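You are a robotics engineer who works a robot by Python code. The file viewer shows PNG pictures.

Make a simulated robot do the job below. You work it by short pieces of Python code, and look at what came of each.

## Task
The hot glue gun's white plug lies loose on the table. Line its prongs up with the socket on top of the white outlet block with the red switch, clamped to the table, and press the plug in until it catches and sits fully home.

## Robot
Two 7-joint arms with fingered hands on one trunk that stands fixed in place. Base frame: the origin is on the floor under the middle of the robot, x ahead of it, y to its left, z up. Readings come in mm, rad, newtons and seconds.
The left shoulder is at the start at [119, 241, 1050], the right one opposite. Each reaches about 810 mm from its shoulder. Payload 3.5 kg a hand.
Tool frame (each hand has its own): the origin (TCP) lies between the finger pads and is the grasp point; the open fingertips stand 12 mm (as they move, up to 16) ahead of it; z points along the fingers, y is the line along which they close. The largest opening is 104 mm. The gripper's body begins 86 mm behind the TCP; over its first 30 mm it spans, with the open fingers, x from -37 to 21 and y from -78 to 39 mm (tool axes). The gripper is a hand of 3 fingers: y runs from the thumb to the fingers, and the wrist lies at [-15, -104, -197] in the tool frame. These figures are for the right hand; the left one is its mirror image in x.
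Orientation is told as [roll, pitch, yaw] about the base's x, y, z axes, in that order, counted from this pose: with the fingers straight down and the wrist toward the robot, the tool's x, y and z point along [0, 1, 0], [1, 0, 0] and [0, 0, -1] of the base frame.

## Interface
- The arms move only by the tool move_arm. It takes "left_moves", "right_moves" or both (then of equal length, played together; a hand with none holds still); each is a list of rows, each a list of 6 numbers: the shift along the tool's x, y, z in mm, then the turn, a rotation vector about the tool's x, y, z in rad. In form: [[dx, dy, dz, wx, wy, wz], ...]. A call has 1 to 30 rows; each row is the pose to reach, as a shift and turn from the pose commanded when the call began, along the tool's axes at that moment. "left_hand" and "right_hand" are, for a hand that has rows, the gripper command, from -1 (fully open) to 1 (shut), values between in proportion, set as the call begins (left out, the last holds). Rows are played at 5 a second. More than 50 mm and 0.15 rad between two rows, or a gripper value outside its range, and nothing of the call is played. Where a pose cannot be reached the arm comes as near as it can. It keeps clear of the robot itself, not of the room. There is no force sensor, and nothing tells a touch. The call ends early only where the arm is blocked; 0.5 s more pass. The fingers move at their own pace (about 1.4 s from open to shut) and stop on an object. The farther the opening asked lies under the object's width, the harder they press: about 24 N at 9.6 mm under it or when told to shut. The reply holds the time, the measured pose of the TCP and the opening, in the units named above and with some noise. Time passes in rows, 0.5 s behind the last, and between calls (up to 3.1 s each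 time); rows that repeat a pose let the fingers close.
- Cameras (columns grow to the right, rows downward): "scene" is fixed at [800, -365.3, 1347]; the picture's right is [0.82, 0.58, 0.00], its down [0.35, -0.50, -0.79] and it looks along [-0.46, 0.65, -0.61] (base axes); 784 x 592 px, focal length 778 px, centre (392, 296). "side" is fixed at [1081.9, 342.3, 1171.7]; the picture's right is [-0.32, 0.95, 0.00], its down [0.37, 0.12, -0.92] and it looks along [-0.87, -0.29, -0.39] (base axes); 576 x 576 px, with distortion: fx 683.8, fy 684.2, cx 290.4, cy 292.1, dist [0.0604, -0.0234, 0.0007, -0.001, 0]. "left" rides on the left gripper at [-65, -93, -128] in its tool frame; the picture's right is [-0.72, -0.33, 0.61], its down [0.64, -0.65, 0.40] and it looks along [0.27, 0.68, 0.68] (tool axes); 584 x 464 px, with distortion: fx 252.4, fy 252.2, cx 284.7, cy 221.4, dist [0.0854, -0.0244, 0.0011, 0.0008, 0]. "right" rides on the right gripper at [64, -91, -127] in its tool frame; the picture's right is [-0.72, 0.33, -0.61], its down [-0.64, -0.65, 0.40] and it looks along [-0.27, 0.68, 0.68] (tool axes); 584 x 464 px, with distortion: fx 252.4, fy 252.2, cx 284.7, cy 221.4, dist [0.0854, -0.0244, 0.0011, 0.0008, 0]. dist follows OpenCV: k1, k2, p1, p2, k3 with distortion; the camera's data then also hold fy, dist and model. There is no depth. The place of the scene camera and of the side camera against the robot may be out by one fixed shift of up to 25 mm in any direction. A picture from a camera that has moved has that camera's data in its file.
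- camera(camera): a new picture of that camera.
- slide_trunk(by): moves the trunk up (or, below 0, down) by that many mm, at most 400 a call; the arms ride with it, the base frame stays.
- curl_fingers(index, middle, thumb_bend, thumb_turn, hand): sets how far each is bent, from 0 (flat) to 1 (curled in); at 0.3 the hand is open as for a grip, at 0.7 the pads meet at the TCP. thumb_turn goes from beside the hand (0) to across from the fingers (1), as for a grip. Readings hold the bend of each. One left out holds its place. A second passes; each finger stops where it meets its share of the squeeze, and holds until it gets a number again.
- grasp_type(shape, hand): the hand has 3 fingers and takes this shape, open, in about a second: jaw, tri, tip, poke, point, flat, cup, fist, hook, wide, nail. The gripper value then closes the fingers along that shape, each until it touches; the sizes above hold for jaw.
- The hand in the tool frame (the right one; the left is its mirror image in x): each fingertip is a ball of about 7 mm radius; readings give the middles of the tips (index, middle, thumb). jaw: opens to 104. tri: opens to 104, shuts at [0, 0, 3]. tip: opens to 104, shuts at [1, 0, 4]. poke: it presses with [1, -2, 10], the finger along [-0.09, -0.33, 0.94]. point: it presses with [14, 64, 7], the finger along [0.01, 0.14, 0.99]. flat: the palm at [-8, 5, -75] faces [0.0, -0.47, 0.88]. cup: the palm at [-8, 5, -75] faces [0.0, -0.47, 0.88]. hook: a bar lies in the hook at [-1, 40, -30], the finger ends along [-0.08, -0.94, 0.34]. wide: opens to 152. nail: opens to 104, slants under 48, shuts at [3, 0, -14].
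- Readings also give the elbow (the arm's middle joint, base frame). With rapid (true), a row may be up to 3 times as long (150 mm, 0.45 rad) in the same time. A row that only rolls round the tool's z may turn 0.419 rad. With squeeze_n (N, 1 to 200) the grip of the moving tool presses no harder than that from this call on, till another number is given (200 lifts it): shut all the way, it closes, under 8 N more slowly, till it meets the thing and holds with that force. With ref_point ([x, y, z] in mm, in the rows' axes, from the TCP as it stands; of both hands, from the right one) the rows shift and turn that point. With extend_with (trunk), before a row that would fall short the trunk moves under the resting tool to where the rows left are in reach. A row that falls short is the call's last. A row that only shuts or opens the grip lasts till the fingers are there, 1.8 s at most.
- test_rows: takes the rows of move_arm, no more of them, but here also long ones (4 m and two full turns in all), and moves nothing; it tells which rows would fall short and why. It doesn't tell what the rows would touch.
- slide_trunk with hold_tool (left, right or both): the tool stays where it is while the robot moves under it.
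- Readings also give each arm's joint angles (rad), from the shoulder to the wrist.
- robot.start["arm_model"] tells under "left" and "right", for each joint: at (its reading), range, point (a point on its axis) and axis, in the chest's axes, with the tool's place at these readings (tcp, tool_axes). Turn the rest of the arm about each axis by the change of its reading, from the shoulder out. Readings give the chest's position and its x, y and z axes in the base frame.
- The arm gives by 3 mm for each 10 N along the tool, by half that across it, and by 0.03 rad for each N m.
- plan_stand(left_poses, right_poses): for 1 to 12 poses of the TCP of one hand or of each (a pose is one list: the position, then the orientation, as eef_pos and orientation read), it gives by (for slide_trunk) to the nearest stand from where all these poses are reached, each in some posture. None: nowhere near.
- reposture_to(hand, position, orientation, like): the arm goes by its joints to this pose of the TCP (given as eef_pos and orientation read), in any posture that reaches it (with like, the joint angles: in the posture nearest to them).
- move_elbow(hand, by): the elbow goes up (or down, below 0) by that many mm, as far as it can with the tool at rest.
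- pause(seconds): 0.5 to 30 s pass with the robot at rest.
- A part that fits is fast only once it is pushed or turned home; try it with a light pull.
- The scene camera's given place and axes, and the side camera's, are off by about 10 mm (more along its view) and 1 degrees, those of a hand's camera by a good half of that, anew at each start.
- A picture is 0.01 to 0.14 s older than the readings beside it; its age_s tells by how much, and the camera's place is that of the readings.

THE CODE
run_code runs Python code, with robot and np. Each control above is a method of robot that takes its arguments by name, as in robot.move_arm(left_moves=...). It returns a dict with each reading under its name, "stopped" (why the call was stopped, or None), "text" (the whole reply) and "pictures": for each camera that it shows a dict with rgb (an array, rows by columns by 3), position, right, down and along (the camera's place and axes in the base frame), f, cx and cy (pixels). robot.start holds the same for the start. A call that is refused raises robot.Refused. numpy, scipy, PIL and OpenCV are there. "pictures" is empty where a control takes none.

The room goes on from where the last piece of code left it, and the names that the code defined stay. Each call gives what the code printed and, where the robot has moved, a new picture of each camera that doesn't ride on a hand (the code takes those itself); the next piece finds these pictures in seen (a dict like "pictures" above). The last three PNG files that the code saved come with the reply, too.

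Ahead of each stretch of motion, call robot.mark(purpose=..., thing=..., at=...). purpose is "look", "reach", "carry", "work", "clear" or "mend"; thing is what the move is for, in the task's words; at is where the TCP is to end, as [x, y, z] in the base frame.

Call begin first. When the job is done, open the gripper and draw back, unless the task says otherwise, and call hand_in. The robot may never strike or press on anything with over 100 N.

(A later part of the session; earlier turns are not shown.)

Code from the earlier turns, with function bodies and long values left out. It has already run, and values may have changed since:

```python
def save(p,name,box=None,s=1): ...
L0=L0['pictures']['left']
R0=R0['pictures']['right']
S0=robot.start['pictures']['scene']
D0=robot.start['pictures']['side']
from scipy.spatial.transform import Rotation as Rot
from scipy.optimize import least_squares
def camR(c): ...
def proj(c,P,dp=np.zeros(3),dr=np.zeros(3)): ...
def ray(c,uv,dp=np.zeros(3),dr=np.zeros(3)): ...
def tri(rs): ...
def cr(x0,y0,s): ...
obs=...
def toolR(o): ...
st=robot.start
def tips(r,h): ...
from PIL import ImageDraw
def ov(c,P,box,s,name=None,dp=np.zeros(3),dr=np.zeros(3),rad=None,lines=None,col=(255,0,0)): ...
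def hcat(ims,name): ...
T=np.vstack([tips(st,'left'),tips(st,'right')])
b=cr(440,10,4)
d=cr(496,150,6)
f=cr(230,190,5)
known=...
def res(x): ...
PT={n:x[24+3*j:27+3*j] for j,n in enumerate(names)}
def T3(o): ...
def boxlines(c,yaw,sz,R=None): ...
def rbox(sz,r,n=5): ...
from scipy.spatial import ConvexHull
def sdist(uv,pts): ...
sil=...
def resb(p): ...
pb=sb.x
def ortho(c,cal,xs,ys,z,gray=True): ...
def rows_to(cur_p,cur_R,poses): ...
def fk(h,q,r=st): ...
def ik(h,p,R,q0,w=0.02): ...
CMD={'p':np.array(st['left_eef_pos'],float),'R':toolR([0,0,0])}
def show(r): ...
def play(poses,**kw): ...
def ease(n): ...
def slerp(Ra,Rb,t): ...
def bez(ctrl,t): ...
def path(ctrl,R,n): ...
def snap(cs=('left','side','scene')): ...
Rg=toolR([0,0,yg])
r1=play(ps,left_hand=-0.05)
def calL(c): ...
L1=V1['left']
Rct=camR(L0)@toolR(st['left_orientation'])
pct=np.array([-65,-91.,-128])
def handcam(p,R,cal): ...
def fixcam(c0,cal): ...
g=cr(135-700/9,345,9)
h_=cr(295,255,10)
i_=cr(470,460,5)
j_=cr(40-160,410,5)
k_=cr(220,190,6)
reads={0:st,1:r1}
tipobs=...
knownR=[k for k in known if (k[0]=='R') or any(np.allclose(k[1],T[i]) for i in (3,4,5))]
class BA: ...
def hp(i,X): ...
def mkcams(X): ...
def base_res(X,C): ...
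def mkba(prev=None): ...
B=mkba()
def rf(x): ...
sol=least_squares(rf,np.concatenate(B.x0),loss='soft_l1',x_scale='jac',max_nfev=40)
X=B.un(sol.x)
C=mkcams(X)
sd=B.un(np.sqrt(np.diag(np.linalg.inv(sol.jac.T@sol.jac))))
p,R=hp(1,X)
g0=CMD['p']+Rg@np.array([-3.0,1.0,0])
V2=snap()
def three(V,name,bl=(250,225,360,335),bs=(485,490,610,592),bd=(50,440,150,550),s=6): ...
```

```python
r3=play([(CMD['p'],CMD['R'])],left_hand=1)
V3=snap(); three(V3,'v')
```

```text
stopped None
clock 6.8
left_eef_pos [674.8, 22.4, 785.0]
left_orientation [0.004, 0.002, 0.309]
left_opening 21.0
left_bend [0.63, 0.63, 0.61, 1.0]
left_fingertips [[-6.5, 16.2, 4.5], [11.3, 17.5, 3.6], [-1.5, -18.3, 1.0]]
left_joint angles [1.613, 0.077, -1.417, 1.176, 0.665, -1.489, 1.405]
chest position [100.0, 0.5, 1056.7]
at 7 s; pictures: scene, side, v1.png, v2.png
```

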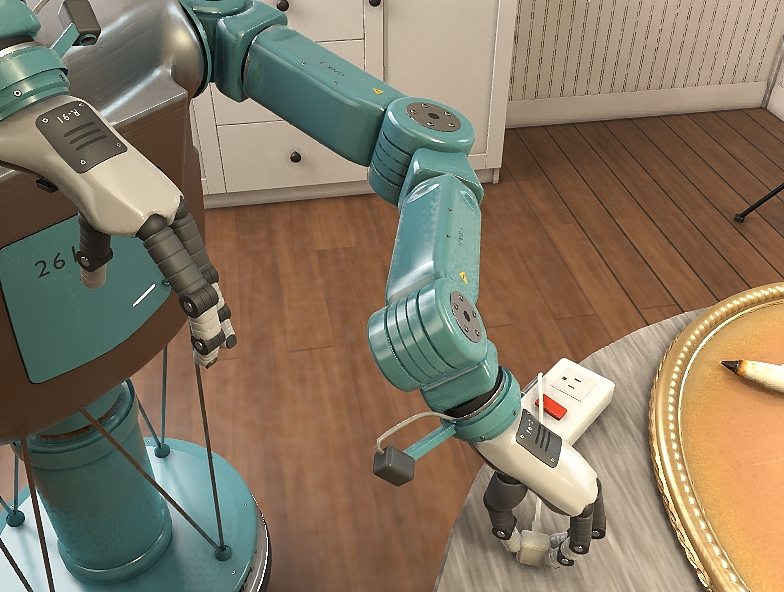

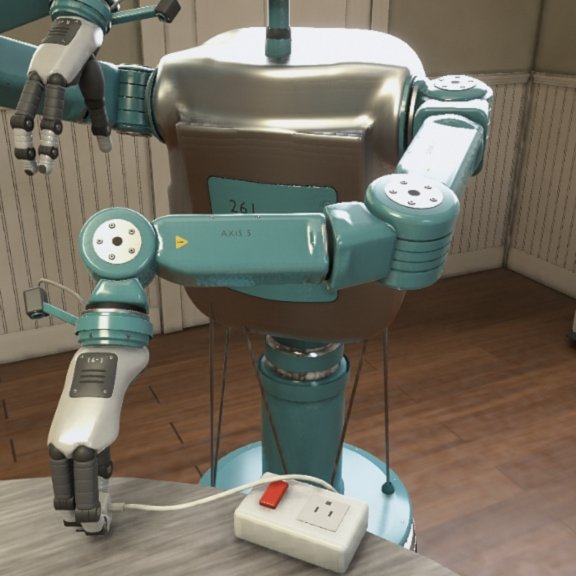

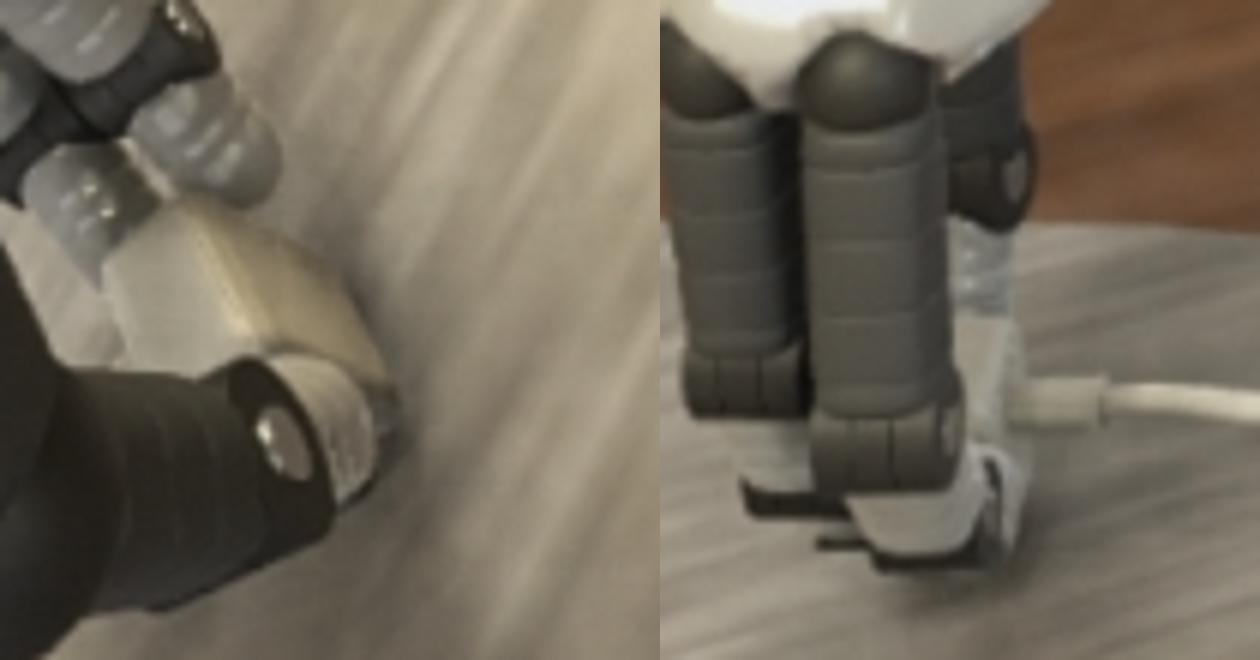

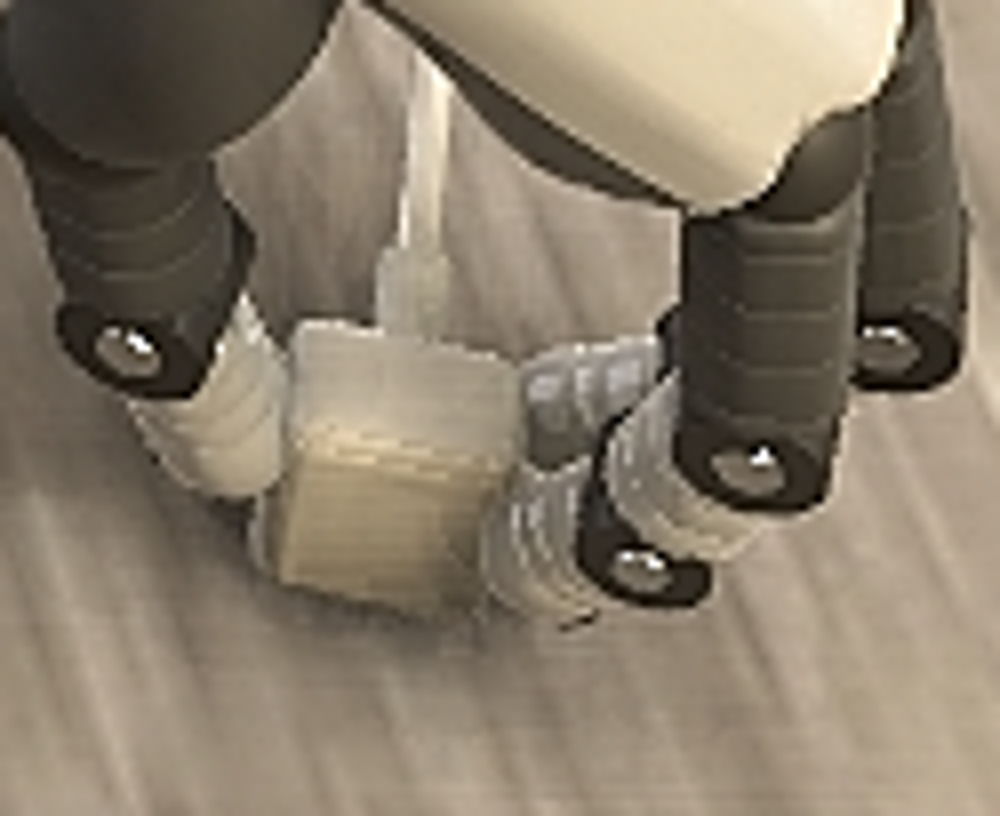

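```python
up=CMD['p']+[0,0,62]
robot.mark(purpose='carry',thing="hot glue gun's white plug",at=[float(v) for v in up])
r4=play(path([up],Rg,6))
V4=snap(); three(V4,'v',bs=(485,450,610,562),bd=(40,410,140,530))
```

```text
stopped None
clock 8.3
left_eef_pos [674.4, 21.3, 846.6]
left_orientation [0.004, 0.002, 0.309]
left_opening 20.4
left_bend [0.64, 0.63, 0.61, 1.0]
left_fingertips [[-7.3, 16.4, 4.5], [10.7, 16.5, 3.9], [0.1, -19.0, 1.5]]
left_joint angles [1.7, 0.079, -1.344, 1.204, 0.717, -1.588, 1.349]
chest position [100.0, 0.5, 1056.7]
at 8 s; pictures: scene, side, v1.png, v2.png
```

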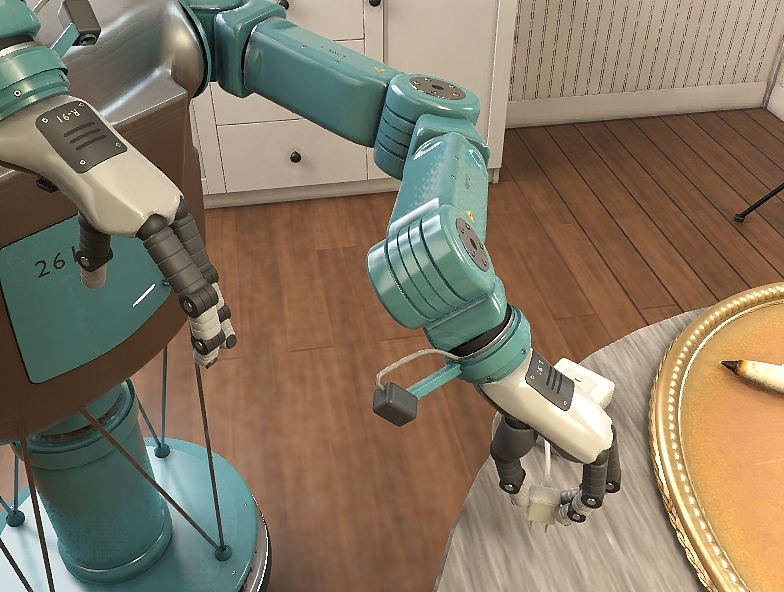

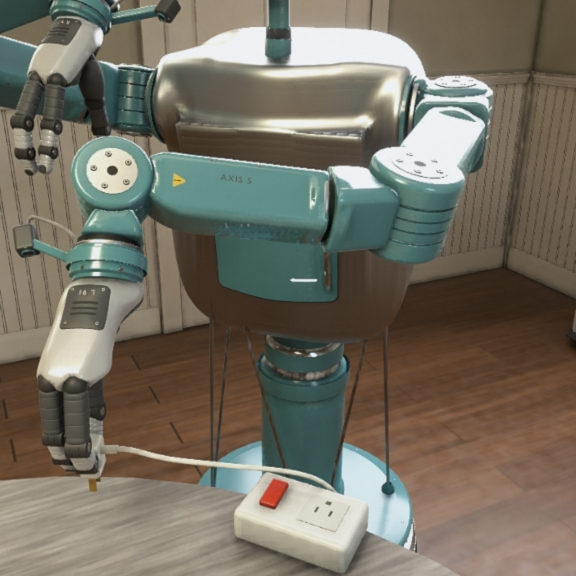

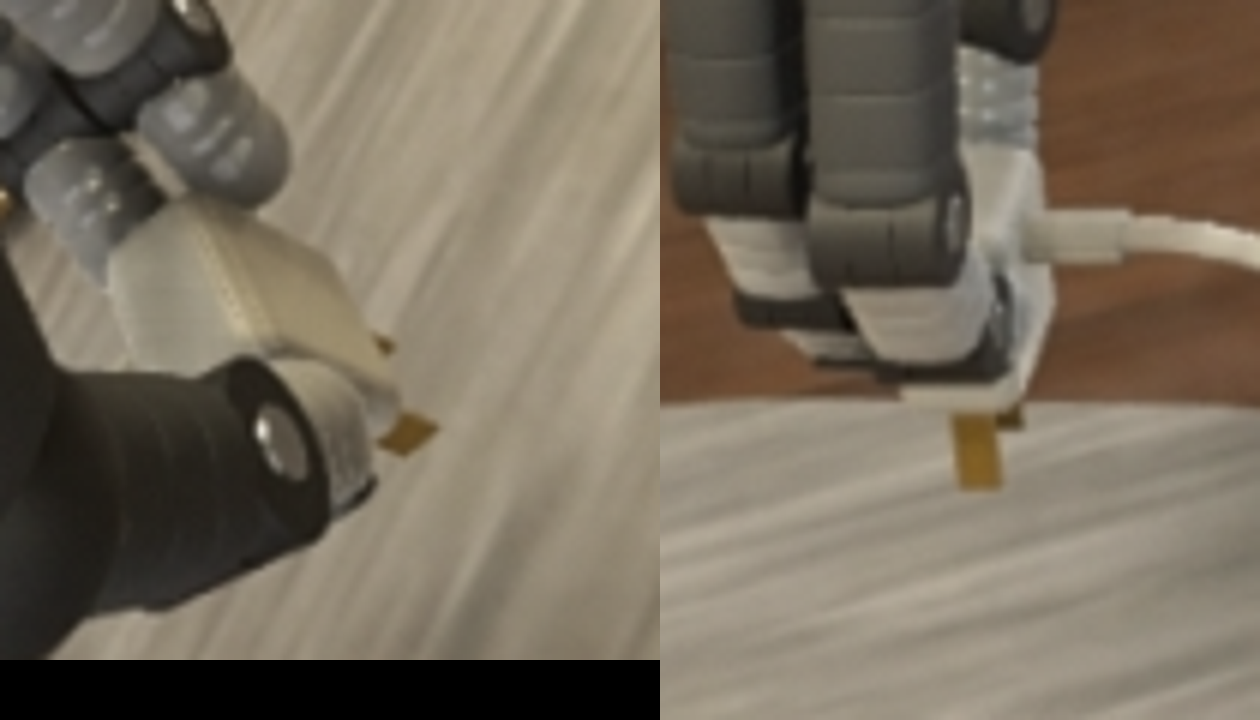

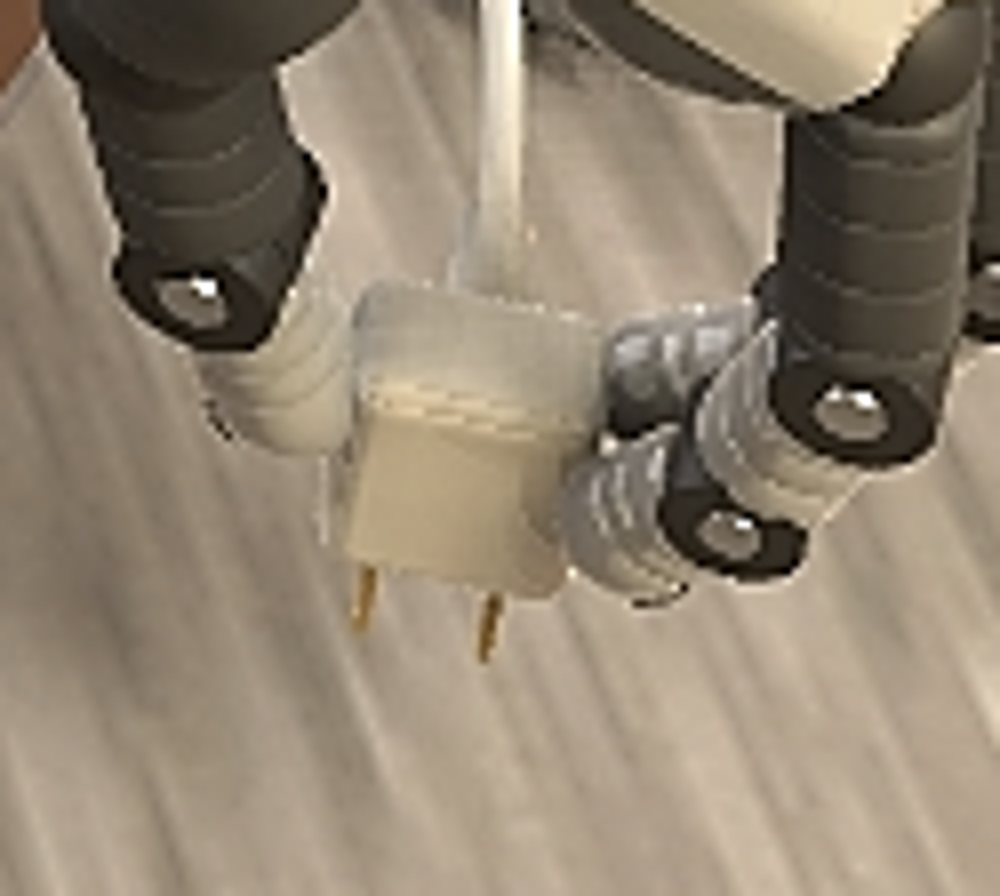

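```python
def avg(c,n=5):
    ps=[robot.camera(camera=c)['pictures'][c] for i in range(n)]
    o=dict(ps[0]);o['rgb']=np.mean([np.asarray(p['rgb'],float) for p in ps],0);return o
def snapa(cs=('left','side','scene'),n=5): return {c:avg(c,n) for c in cs}
V4=snapa()
ov(V4['left'],None,(262,250,332,310),15,'a.png');ov(V4['side'],None,(72,428,127,498),15,'b.png');ov(V4['scene'],None,(518,478,568,538),16,'c.png')
```

```text
at 8 s; pictures: a.png, b.png, c.png
```

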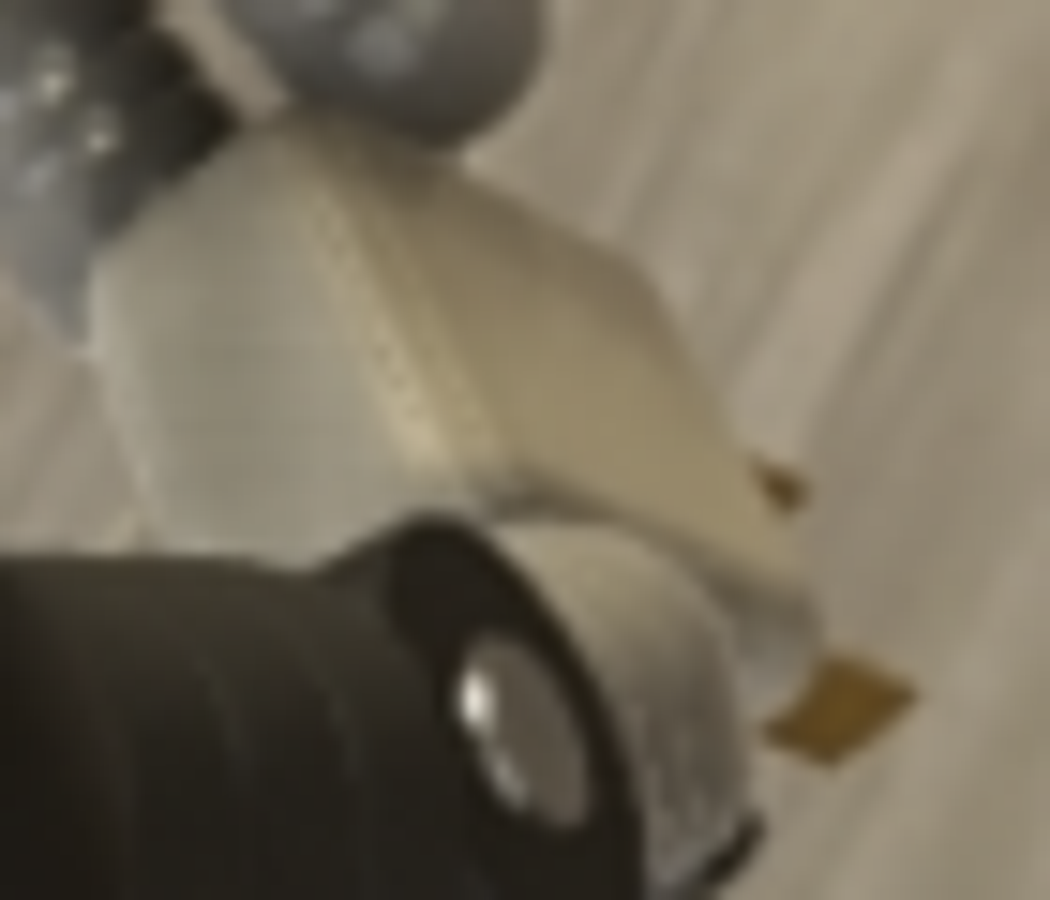

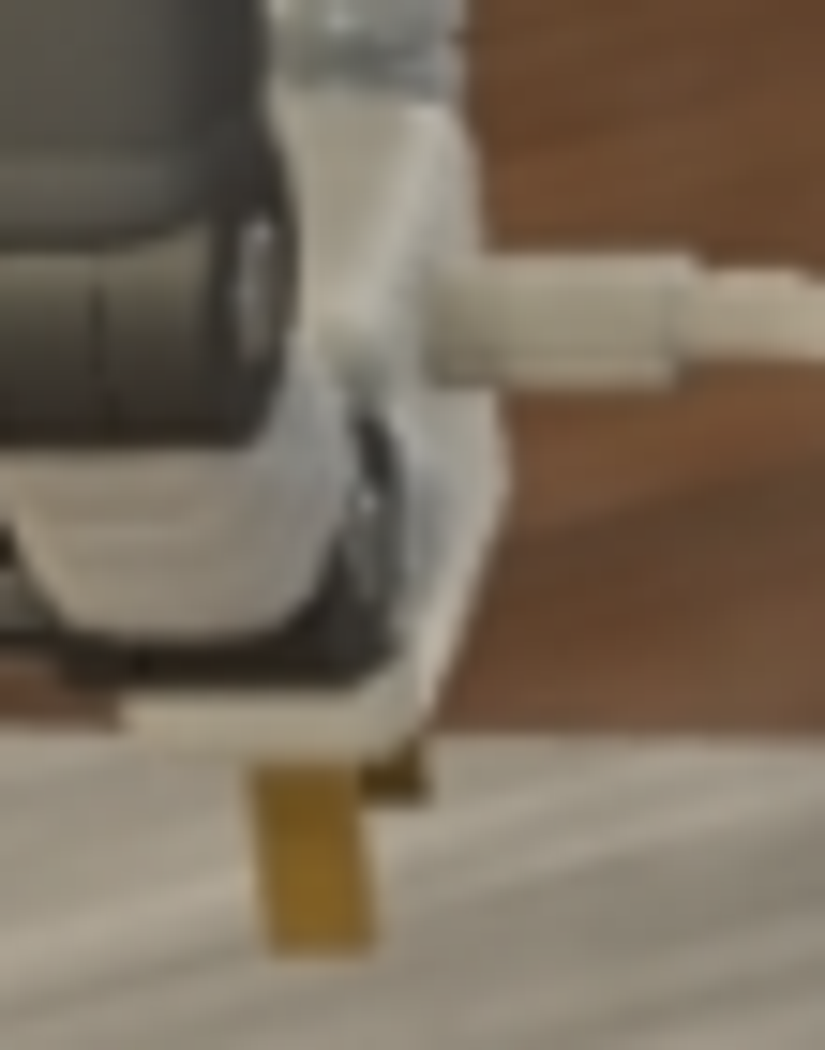

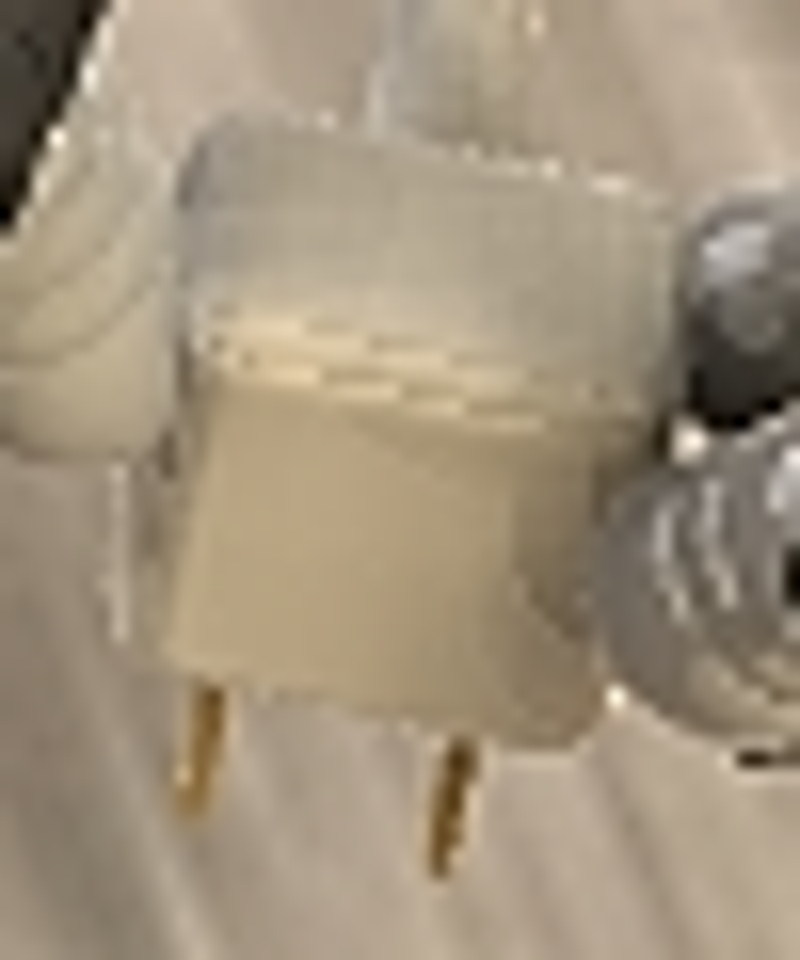

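```python
reads[4]=r4
a4=cr(262,250,15);b4=cr(72,428,15);c4=cr(518,478,16)
def M(f,L): return [f(*p) for p in L]
held={4:{'L4':{'-':M(a4,[(880,668),(918,695),(870,740),(828,768),(790,752)]),'+':M(a4,[(785,468),(808,492),(795,512)]),
 'b':M(a4,[(480,180),(600,245),(645,280),(700,385),(740,445),(815,600),(822,640),(92,280),(92,340),(125,460),(148,525),(130,220),(200,162)])},
 'D':{'+':M(b4,[(248,780),(262,900),(320,955),(375,920),(362,830)]),'-':M(b4,[(428,770),(400,803)]),
 'b':M(b4,[(455,110),(475,170),(484,240),(500,410),(510,470),(480,570),(440,700),(390,755),(200,757),(140,748),(120,710)])},
 'S':{'-':M(c4,[(192,700),(178,780),(229,700),(213,790),(188,826)]),'+':M(c4,[(443,750),(428,840),(478,750),(460,840),(440,880)]),
 'b':M(c4,[(250,115),(330,120),(450,148),(610,180),(670,215),(180,190),(115,500),(110,620),(200,675),(330,705),(520,746),(575,740),(600,710)])}}}
Rpt0=np.array([[0,1,0],[1,0,0],[0,0,-1.]])  # plug axes in tool
gkey={4:'g4'}
def parts(X):
    hz=X['sz'][2]/2; sp,Lp,w,t=X['pr']
    o={'b':rbox(X['sz'][:3],X['sz'][3],4)}
    for k,s in(('+',1),('-',-1)):
        o[k]=np.array([[s*sp/2+a*t/2,b*w/2,z] for a in(-1,1) for b in(-1,1) for z in(-hz,-hz-Lp)])
    return o
def plugpose(i,X):
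    p,R=hp(i,X);g=X[gkey[i]];return p+R@g[:3],R@Rot.from_rotvec(g[3:]).as_matrix()@Rpt0
def held_res(X,C):
    r=[(X['pr']-[12.7,16,6.35,1.5])/[.2,2,.3,.2]];PP=parts(X)
    for i in held:
        p,R=plugpose(i,X)
        for c in held[i]:
            for k,pts in held[i][c].items(): r.append(sdist(proj(C[c],PP[k]@R.T+p),pts)/(0.55 if k=='b' else 0.3))
    return r
extra=lambda X,C:[]
def solve(prev):
    B=mkba(prev);B.add('pr',prev.get('pr',[12.7,16,6.35,1.5]))
    for k in sorted(set(gkey.values())): B.add(k,prev.get(k,prev.get('g4',[2,-1,9,0,0,0])))
    def rf(x):
        X=B.un(x);C=mkcams(X);return np.concatenate(base_res(X,C)+held_res(X,C)+extra(X,C))
    sol=least_squares(rf,np.concatenate(B.x0),loss='soft_l1',x_scale='jac',max_nfev=30);X=B.un(sol.x)
    print('cost',sol.cost,len(sol.fun));return X,mkcams(X),B.un(np.sqrt(np.diag(np.linalg.inv(sol.jac.T@sol.jac))))
X,C,sd=solve(X)
for k in ['S','D','L','h1','h4','A','B','sz','pr','g4']: print(k,X[k],sd[k])
print(np.degrees(X['g4'][3:]))
def drawplug(pic,c,p,R,box,s,pts=None):
    im=ov(pic,None,box,s);d=ImageDraw.Draw(im)
    for k,P in parts(X).items():
        uv=(proj(c,P@R.T+p)-box[:2])*s;h=ConvexHull(uv).vertices
        d.line([tuple(uv[i]) for i in list(h)+[h[0]]],fill=(255,0,0))
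    if pts is not None:
        for u,v in (proj(c,pts)-box[:2])*s: d.ellipse([u-2,v-2,u+2,v+2],fill=(0,160,255))
    return im
p,R=plugpose(4,X)
hcat([drawplug(V4['left'],C['L4'],p,R,(262,250,332,310),10),drawplug(V4['side'],C['D'],p,R,(72,428,127,498),10),drawplug(V4['scene'],C['S'],p,R,(518,478,568,538),10)],'a.png')
```

```text
cost 37.60777647719317 342
S [-7.402 -1.641 11.058  0.006 -0.01  -0.007] [3.189 2.36  2.674 0.004 0.005 0.003]
D [-3.486 -4.712 18.542 -0.003  0.002  0.01 ] [2.965 3.696 3.121 0.005 0.006 0.004]
L [-1.58   0.086 -0.336  0.007  0.002  0.002] [0.787 1.128 0.981 0.005 0.004 0.004]
h1 [-0.165  0.53  -0.349  0.002  0.001  0.001] [0.825 0.83  0.918 0.004 0.004 0.003]
h4 [-0.394  0.023  0.76  -0.    -0.     0.   ] [0.852 0.863 1.111 0.004 0.004 0.004]
A [622.902 221.515 792.011] [1.065 1.065 1.159]
B [621.488 208.864 791.973] [1.043 1.041 1.148]
sz [26.091 16.864 29.373  3.743] [0.345 0.32  0.618 0.45 ]
pr [12.739 16.269  5.819  1.413] [0.133 0.434 0.186 0.144]
g4 [ 3.897 -0.484 10.084  0.014 -0.015 -0.042] [0.543 0.723 0.99  0.009 0.008 0.012]
[ 0.804 -0.882 -2.397]
at 8 s; pictures: a.png
```

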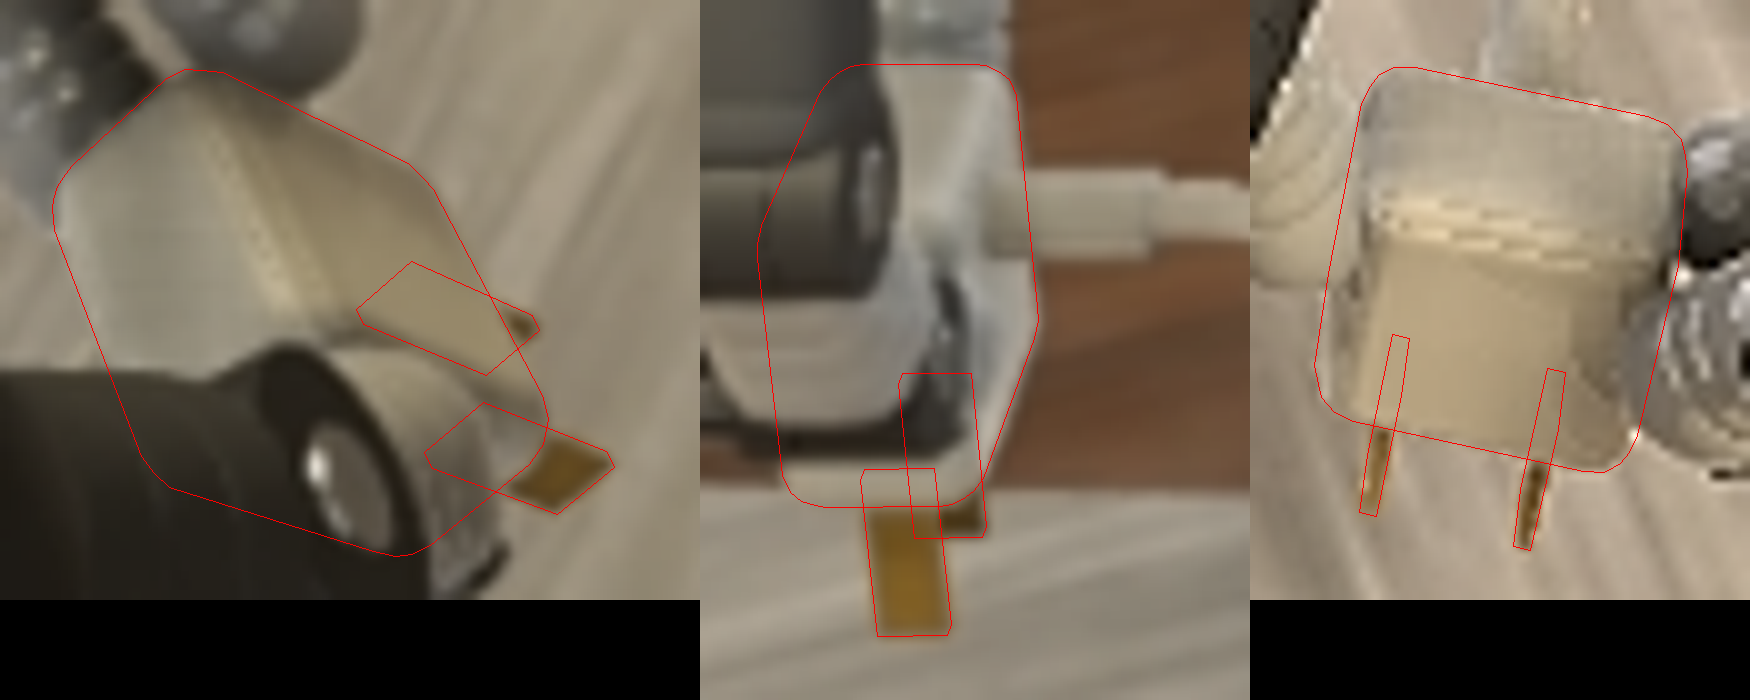

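```python
def sock(X):
    c=(X['A']+X['B'])/2
    v=[X['A']-X['B'],X['p2']-X['p1'],X['p3']-X['p4']]
    w=[X['p1']-X['p4'],X['p2']-X['p3'],c-X['G']]
    an=[np.arctan2(a[1],a[0]) for a in v]+[np.arctan2(a[1],a[0])+np.pi/2 for a in w]
    return c,np.average(an,weights=[1,1,1,1,1,.7]),np.degrees(an)
sc,sy,an=sock(X);print(sc,np.degrees(sy),an)
def tcp_for(X,g,h):
    sc,sy,_=sock(X);Rp=Rot.from_euler('z',sy).as_matrix()
    pc=sc+[0,0,h+X['pr'][1]+X['sz'][2]/2]
    R=Rp@(Rot.from_rotvec(g[3:]).as_matrix()@Rpt0).T
    return pc-R@g[:3],R
ph,Rh=tcp_for(X,X['g4'],10);ph=ph+[0,0,1];print(ph)
ps=path([CMD['p']+[-10,50,25],ph+[8,-25,30],ph],Rh,14)
print(max(np.linalg.norm(Rot.from_matrix(a[1].T@b[1]).as_rotvec()) for a,b in zip(ps[:-1],ps[1:])))
t=robot.test_rows(left_moves=rows_to(CMD['p'],CMD['R'],ps+[(ph-[0,0,35],Rh)]))['text'];print(t)
if t.startswith('every row'):
    robot.mark(purpose='carry',thing="hot glue gun's white plug",at=[float(v) for v in ph])
    r5=play(ps)
    V5=snapa()
    ov(V5['left'],None,(250,230,370,330),9,'a.png');ov(V5['side'],None,(280,450,370,545),11,'b.png');ov(V5['scene'],None,(530,330,620,420),10,'c.png')
```

```text
[622.195 215.19  791.992] 83.58024984190092 [83.62  83.934 83.481 83.161 83.299 84.16 ]
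[626.255 214.911 843.974]
0.12297700796653444
every row is in reach
left fingertips at the last pose, as now bent (base frame): [[635.0, 230.0, 804.0], [619.0, 233.0, 804.0], [623.0, 196.0, 806.0]]
stopped None
clock 11.6
left_eef_pos [625.6, 214.6, 844.2]
left_orientation [0.014, -0.013, 1.418]
left_opening 20.4
left_bend [0.63, 0.64, 0.61, 1.0]
left_fingertips [[-5.8, 15.8, 4.2], [11.1, 16.4, 2.8], [-1.4, -19.2, 3.6]]
left_joint angles [1.937, 0.351, -1.744, 1.307, 1.216, -1.925, 2.3]
chest position [100.7, 0.2, 1054.1]
at 12 s; pictures: scene, side, a.png, b.png, c.png
```

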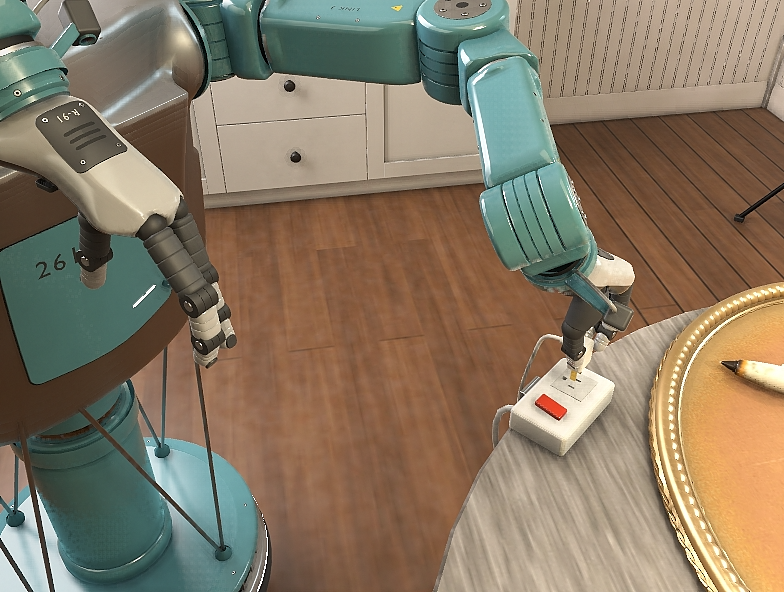

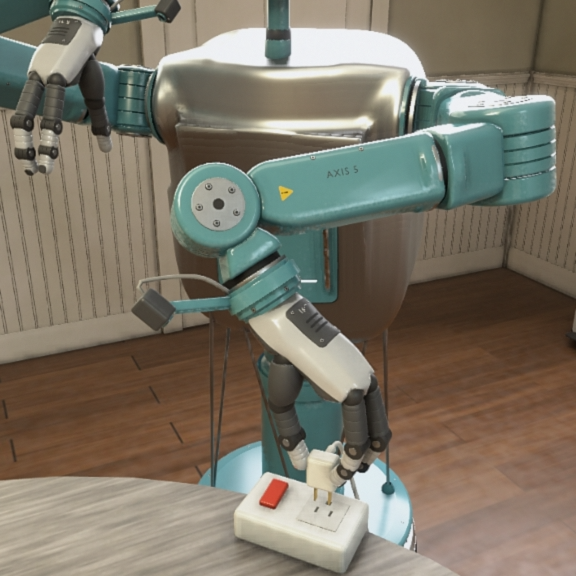

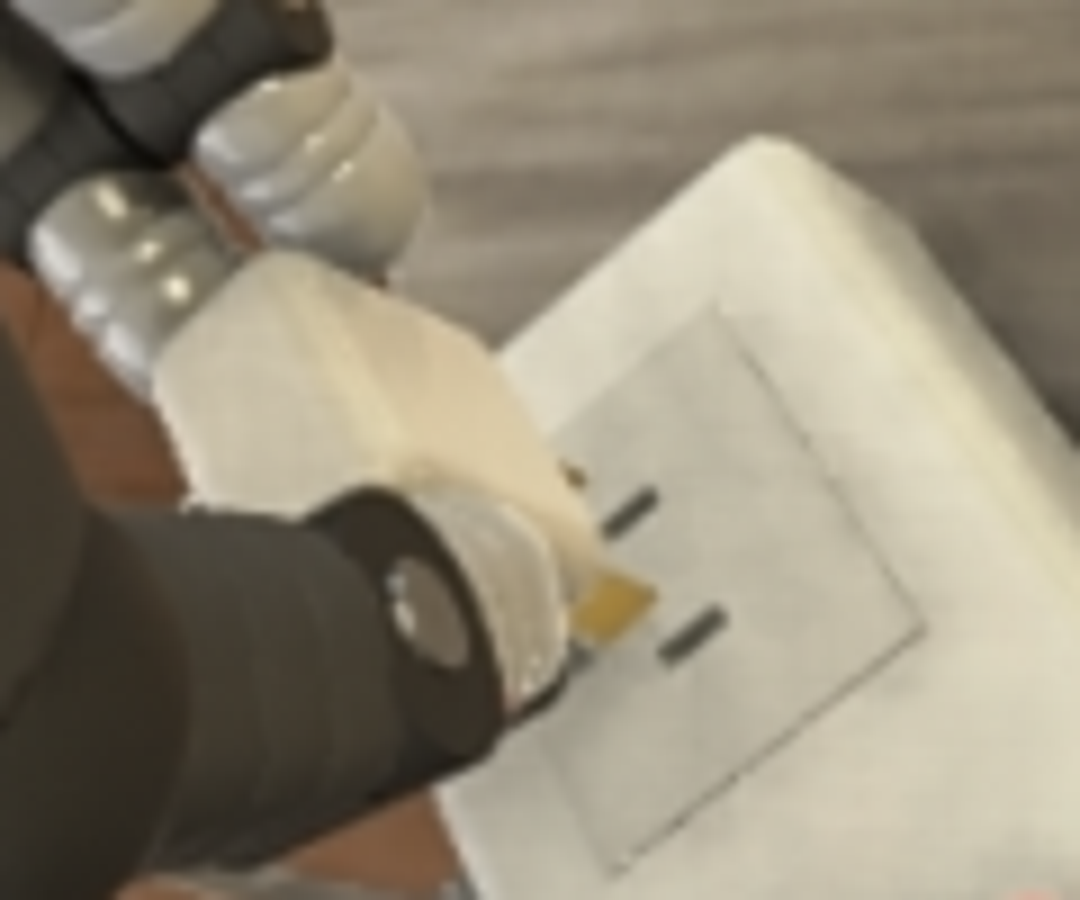

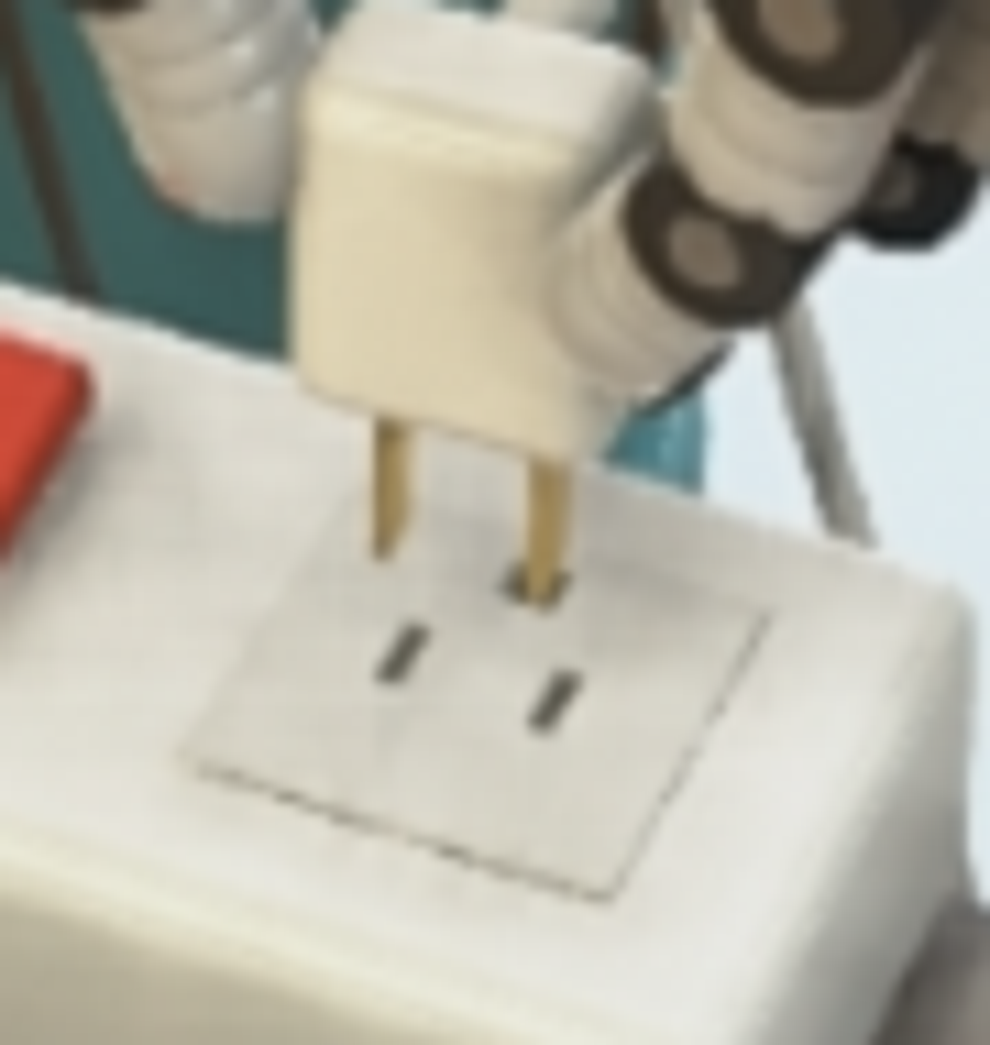

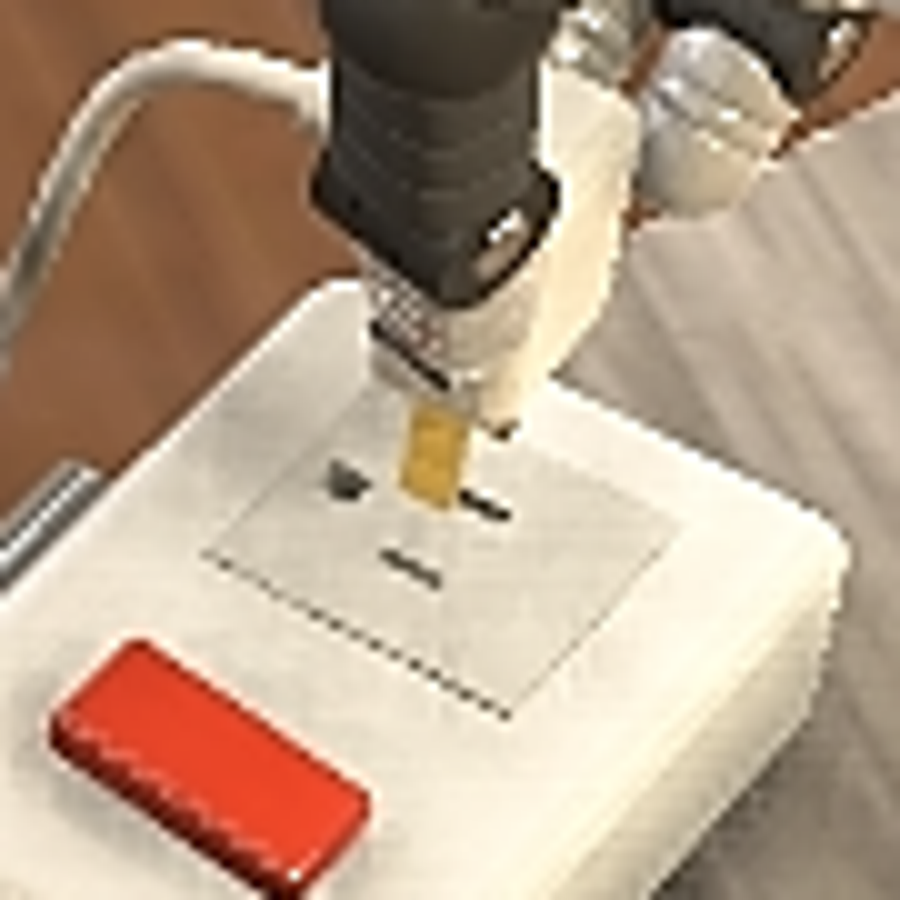

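```python
ov(V5['left'],None,(300,272,340,312),24,'a.png');ov(V5['side'],None,(302,480,342,522),24,'b.png');ov(V5['scene'],None,(557,362,592,395),28,'c.png')
```

```text
at 12 s; pictures: a.png, b.png, c.png
```

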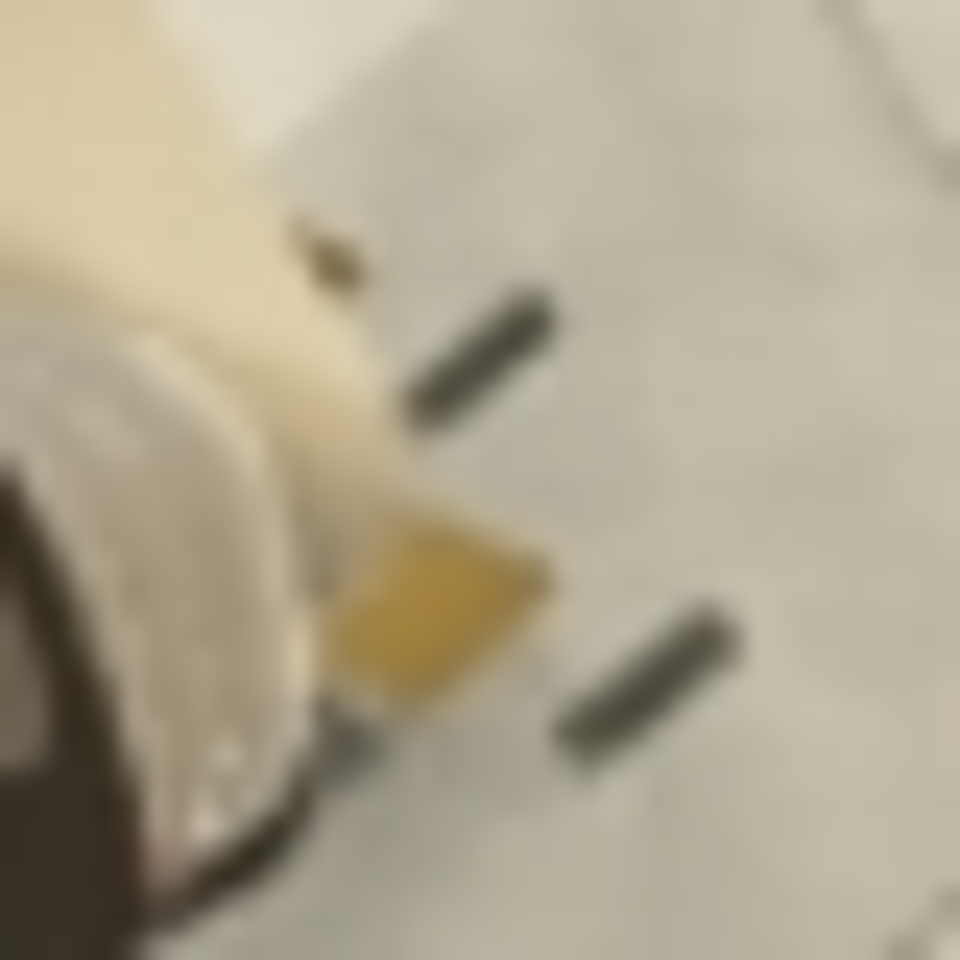

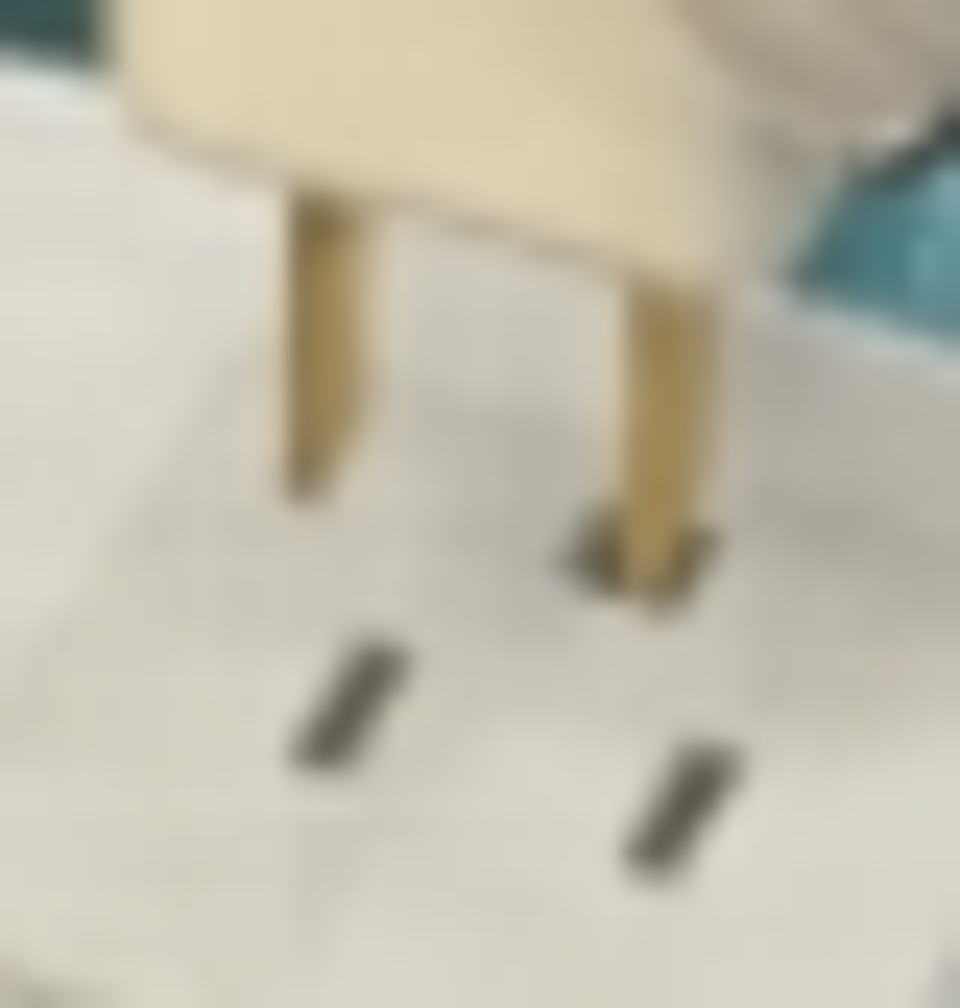

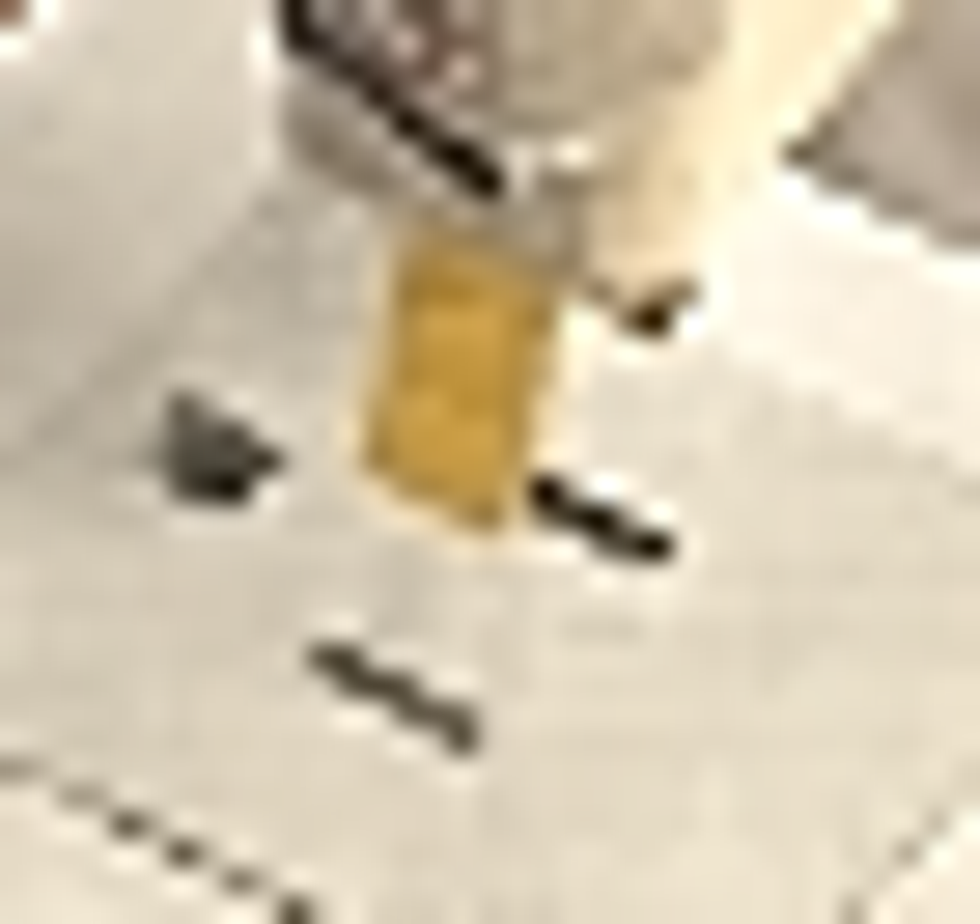

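```python
reads[5]=r5;gkey[5]='g5'
a5=cr(300,272,24);b5=cr(302,480,24);c5=cr(557,362,28);A5=cr(250,230,9);B5=cr(280,450,11);C5=cr(530,330,10)
obs['A']['L5']=a5(482,361);obs['B']['L5']=a5(647,686)
obs['p1']['L5']=A5(926,627);obs['p2']['L5']=A5(716,306);obs['p4']['L5']=A5(613,877)
obs['A']['D']=b5(683,810);obs['B']['D']=b5(350,708);obs['B']['S']=c5(393,697);obs['A']['S']=c5(596,522)
held[5]={'L5':{'-':M(a5,[(470,522),(540,552),(556,588),(490,655),(412,718),(350,688)]),'+':M(a5,[(330,232),(366,272),(343,298)]),
 'b':M(A5,[(285,250),(330,265),(440,316),(490,350),(540,432),(560,468),(600,545),(153,385),(170,440),(192,492),(175,335),(225,288)])},
 'D':{'-':M(b5,[(287,230),(285,350),(283,460),(303,505),(345,455),(373,250),(370,350)]),'+':M(b5,[(623,320),(619,450),(718,330),(710,440),(645,610)]),
 'b':M(B5,[(287,250),(292,350),(310,385),(350,403),(470,436),(520,452),(580,456),(300,130),(318,60),(350,18),(400,5),(480,17),(600,44),(650,70)])},
 'S':{'-':M(c5,[(385,290),(365,420),(362,465),(430,505),(495,538),(530,440),(553,320)]),'+':M(c5,[(610,312),(660,342),(685,305)]),
 'b':M(C5,[(570,72),(620,100),(638,130),(622,230),(608,300),(560,365),(520,415),(385,380)])}}
def extra(X,C): return [(X['g5']-X['g4'])/([.5]*3+[.02]*3)]
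X,C,sd=solve(X)
for k in ['S','D','L','h4','h5','A','B','sz','pr','g4','g5']: print(k,X[k],sd[k])
def report(i,X):
    sc,sy,an=sock(X);Rs=Rot.from_euler('z',sy).as_matrix();p,R=plugpose(i,X)
    tip=p-R[:,2]*(X['sz'][2]/2+X['pr'][1])
    print('sock',sc,np.degrees(sy),an);print('tip in socket frame',Rs.T@(tip-sc),'rot deg',np.degrees(Rot.from_matrix(Rs.T@R).as_rotvec()))
    return tip,R,sc,Rs
tip,Rp,sc,Rs=report(5,X);p,R=plugpose(5,X)
pts=[X[k] for k in 'AB']+[tip+Rp[:,0]*6.35*s-Rp[:,2]*(tip[2]-sc[2]) for s in(1,-1)]
hcat([drawplug(V5['left'],C['L5'],p,R,(262,250,340,315),9,pts),drawplug(V5['side'],C['D'],p,R,(298,448,345,522),10,pts),drawplug(V5['scene'],C['S'],p,R,(557,332,600,395),11,pts)],'a.png')
```

```text
cost 51.23045851197321 429
S [-7.13  -1.583 10.874  0.006 -0.01  -0.007] [2.955 2.16  2.586 0.004 0.004 0.003]
D [-3.845 -4.802 20.091 -0.002  0.002  0.011] [2.703 3.473 2.767 0.005 0.006 0.003]
L [-1.635  0.059 -0.285  0.007  0.002  0.002] [0.742 1.079 0.858 0.005 0.004 0.004]
h4 [-0.364  0.238  0.609 -0.    -0.    -0.   ] [0.783 0.765 0.853 0.004 0.004 0.004]
h5 [ 0.422 -0.301 -0.2    0.     0.     0.   ] [0.835 0.804 0.836 0.004 0.004 0.004]
A [622.76  221.677 792.004] [0.841 0.865 0.985]
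B [621.133 208.98  792.039] [0.824 0.84  0.975]
sz [26.099 17.074 29.087  3.818] [0.326 0.297 0.498 0.408]
pr [12.731 16.268  5.932  1.323] [0.103 0.331 0.15  0.126]
g4 [ 3.807 -0.698  9.887  0.015 -0.017 -0.05 ] [0.456 0.597 0.807 0.008 0.007 0.011]
g5 [ 4.031 -0.946  9.919  0.009 -0.014 -0.075] [0.456 0.594 0.797 0.007 0.008 0.014]
sock [621.946 215.328 792.021] 83.47443377084515 [82.698 84.071 83.791 83.381 82.993 84.102]
tip in socket frame [-1.058  0.016 11.296] rot deg [-0.039 -0.286  2.1  ]
at 12 s; pictures: a.png
```

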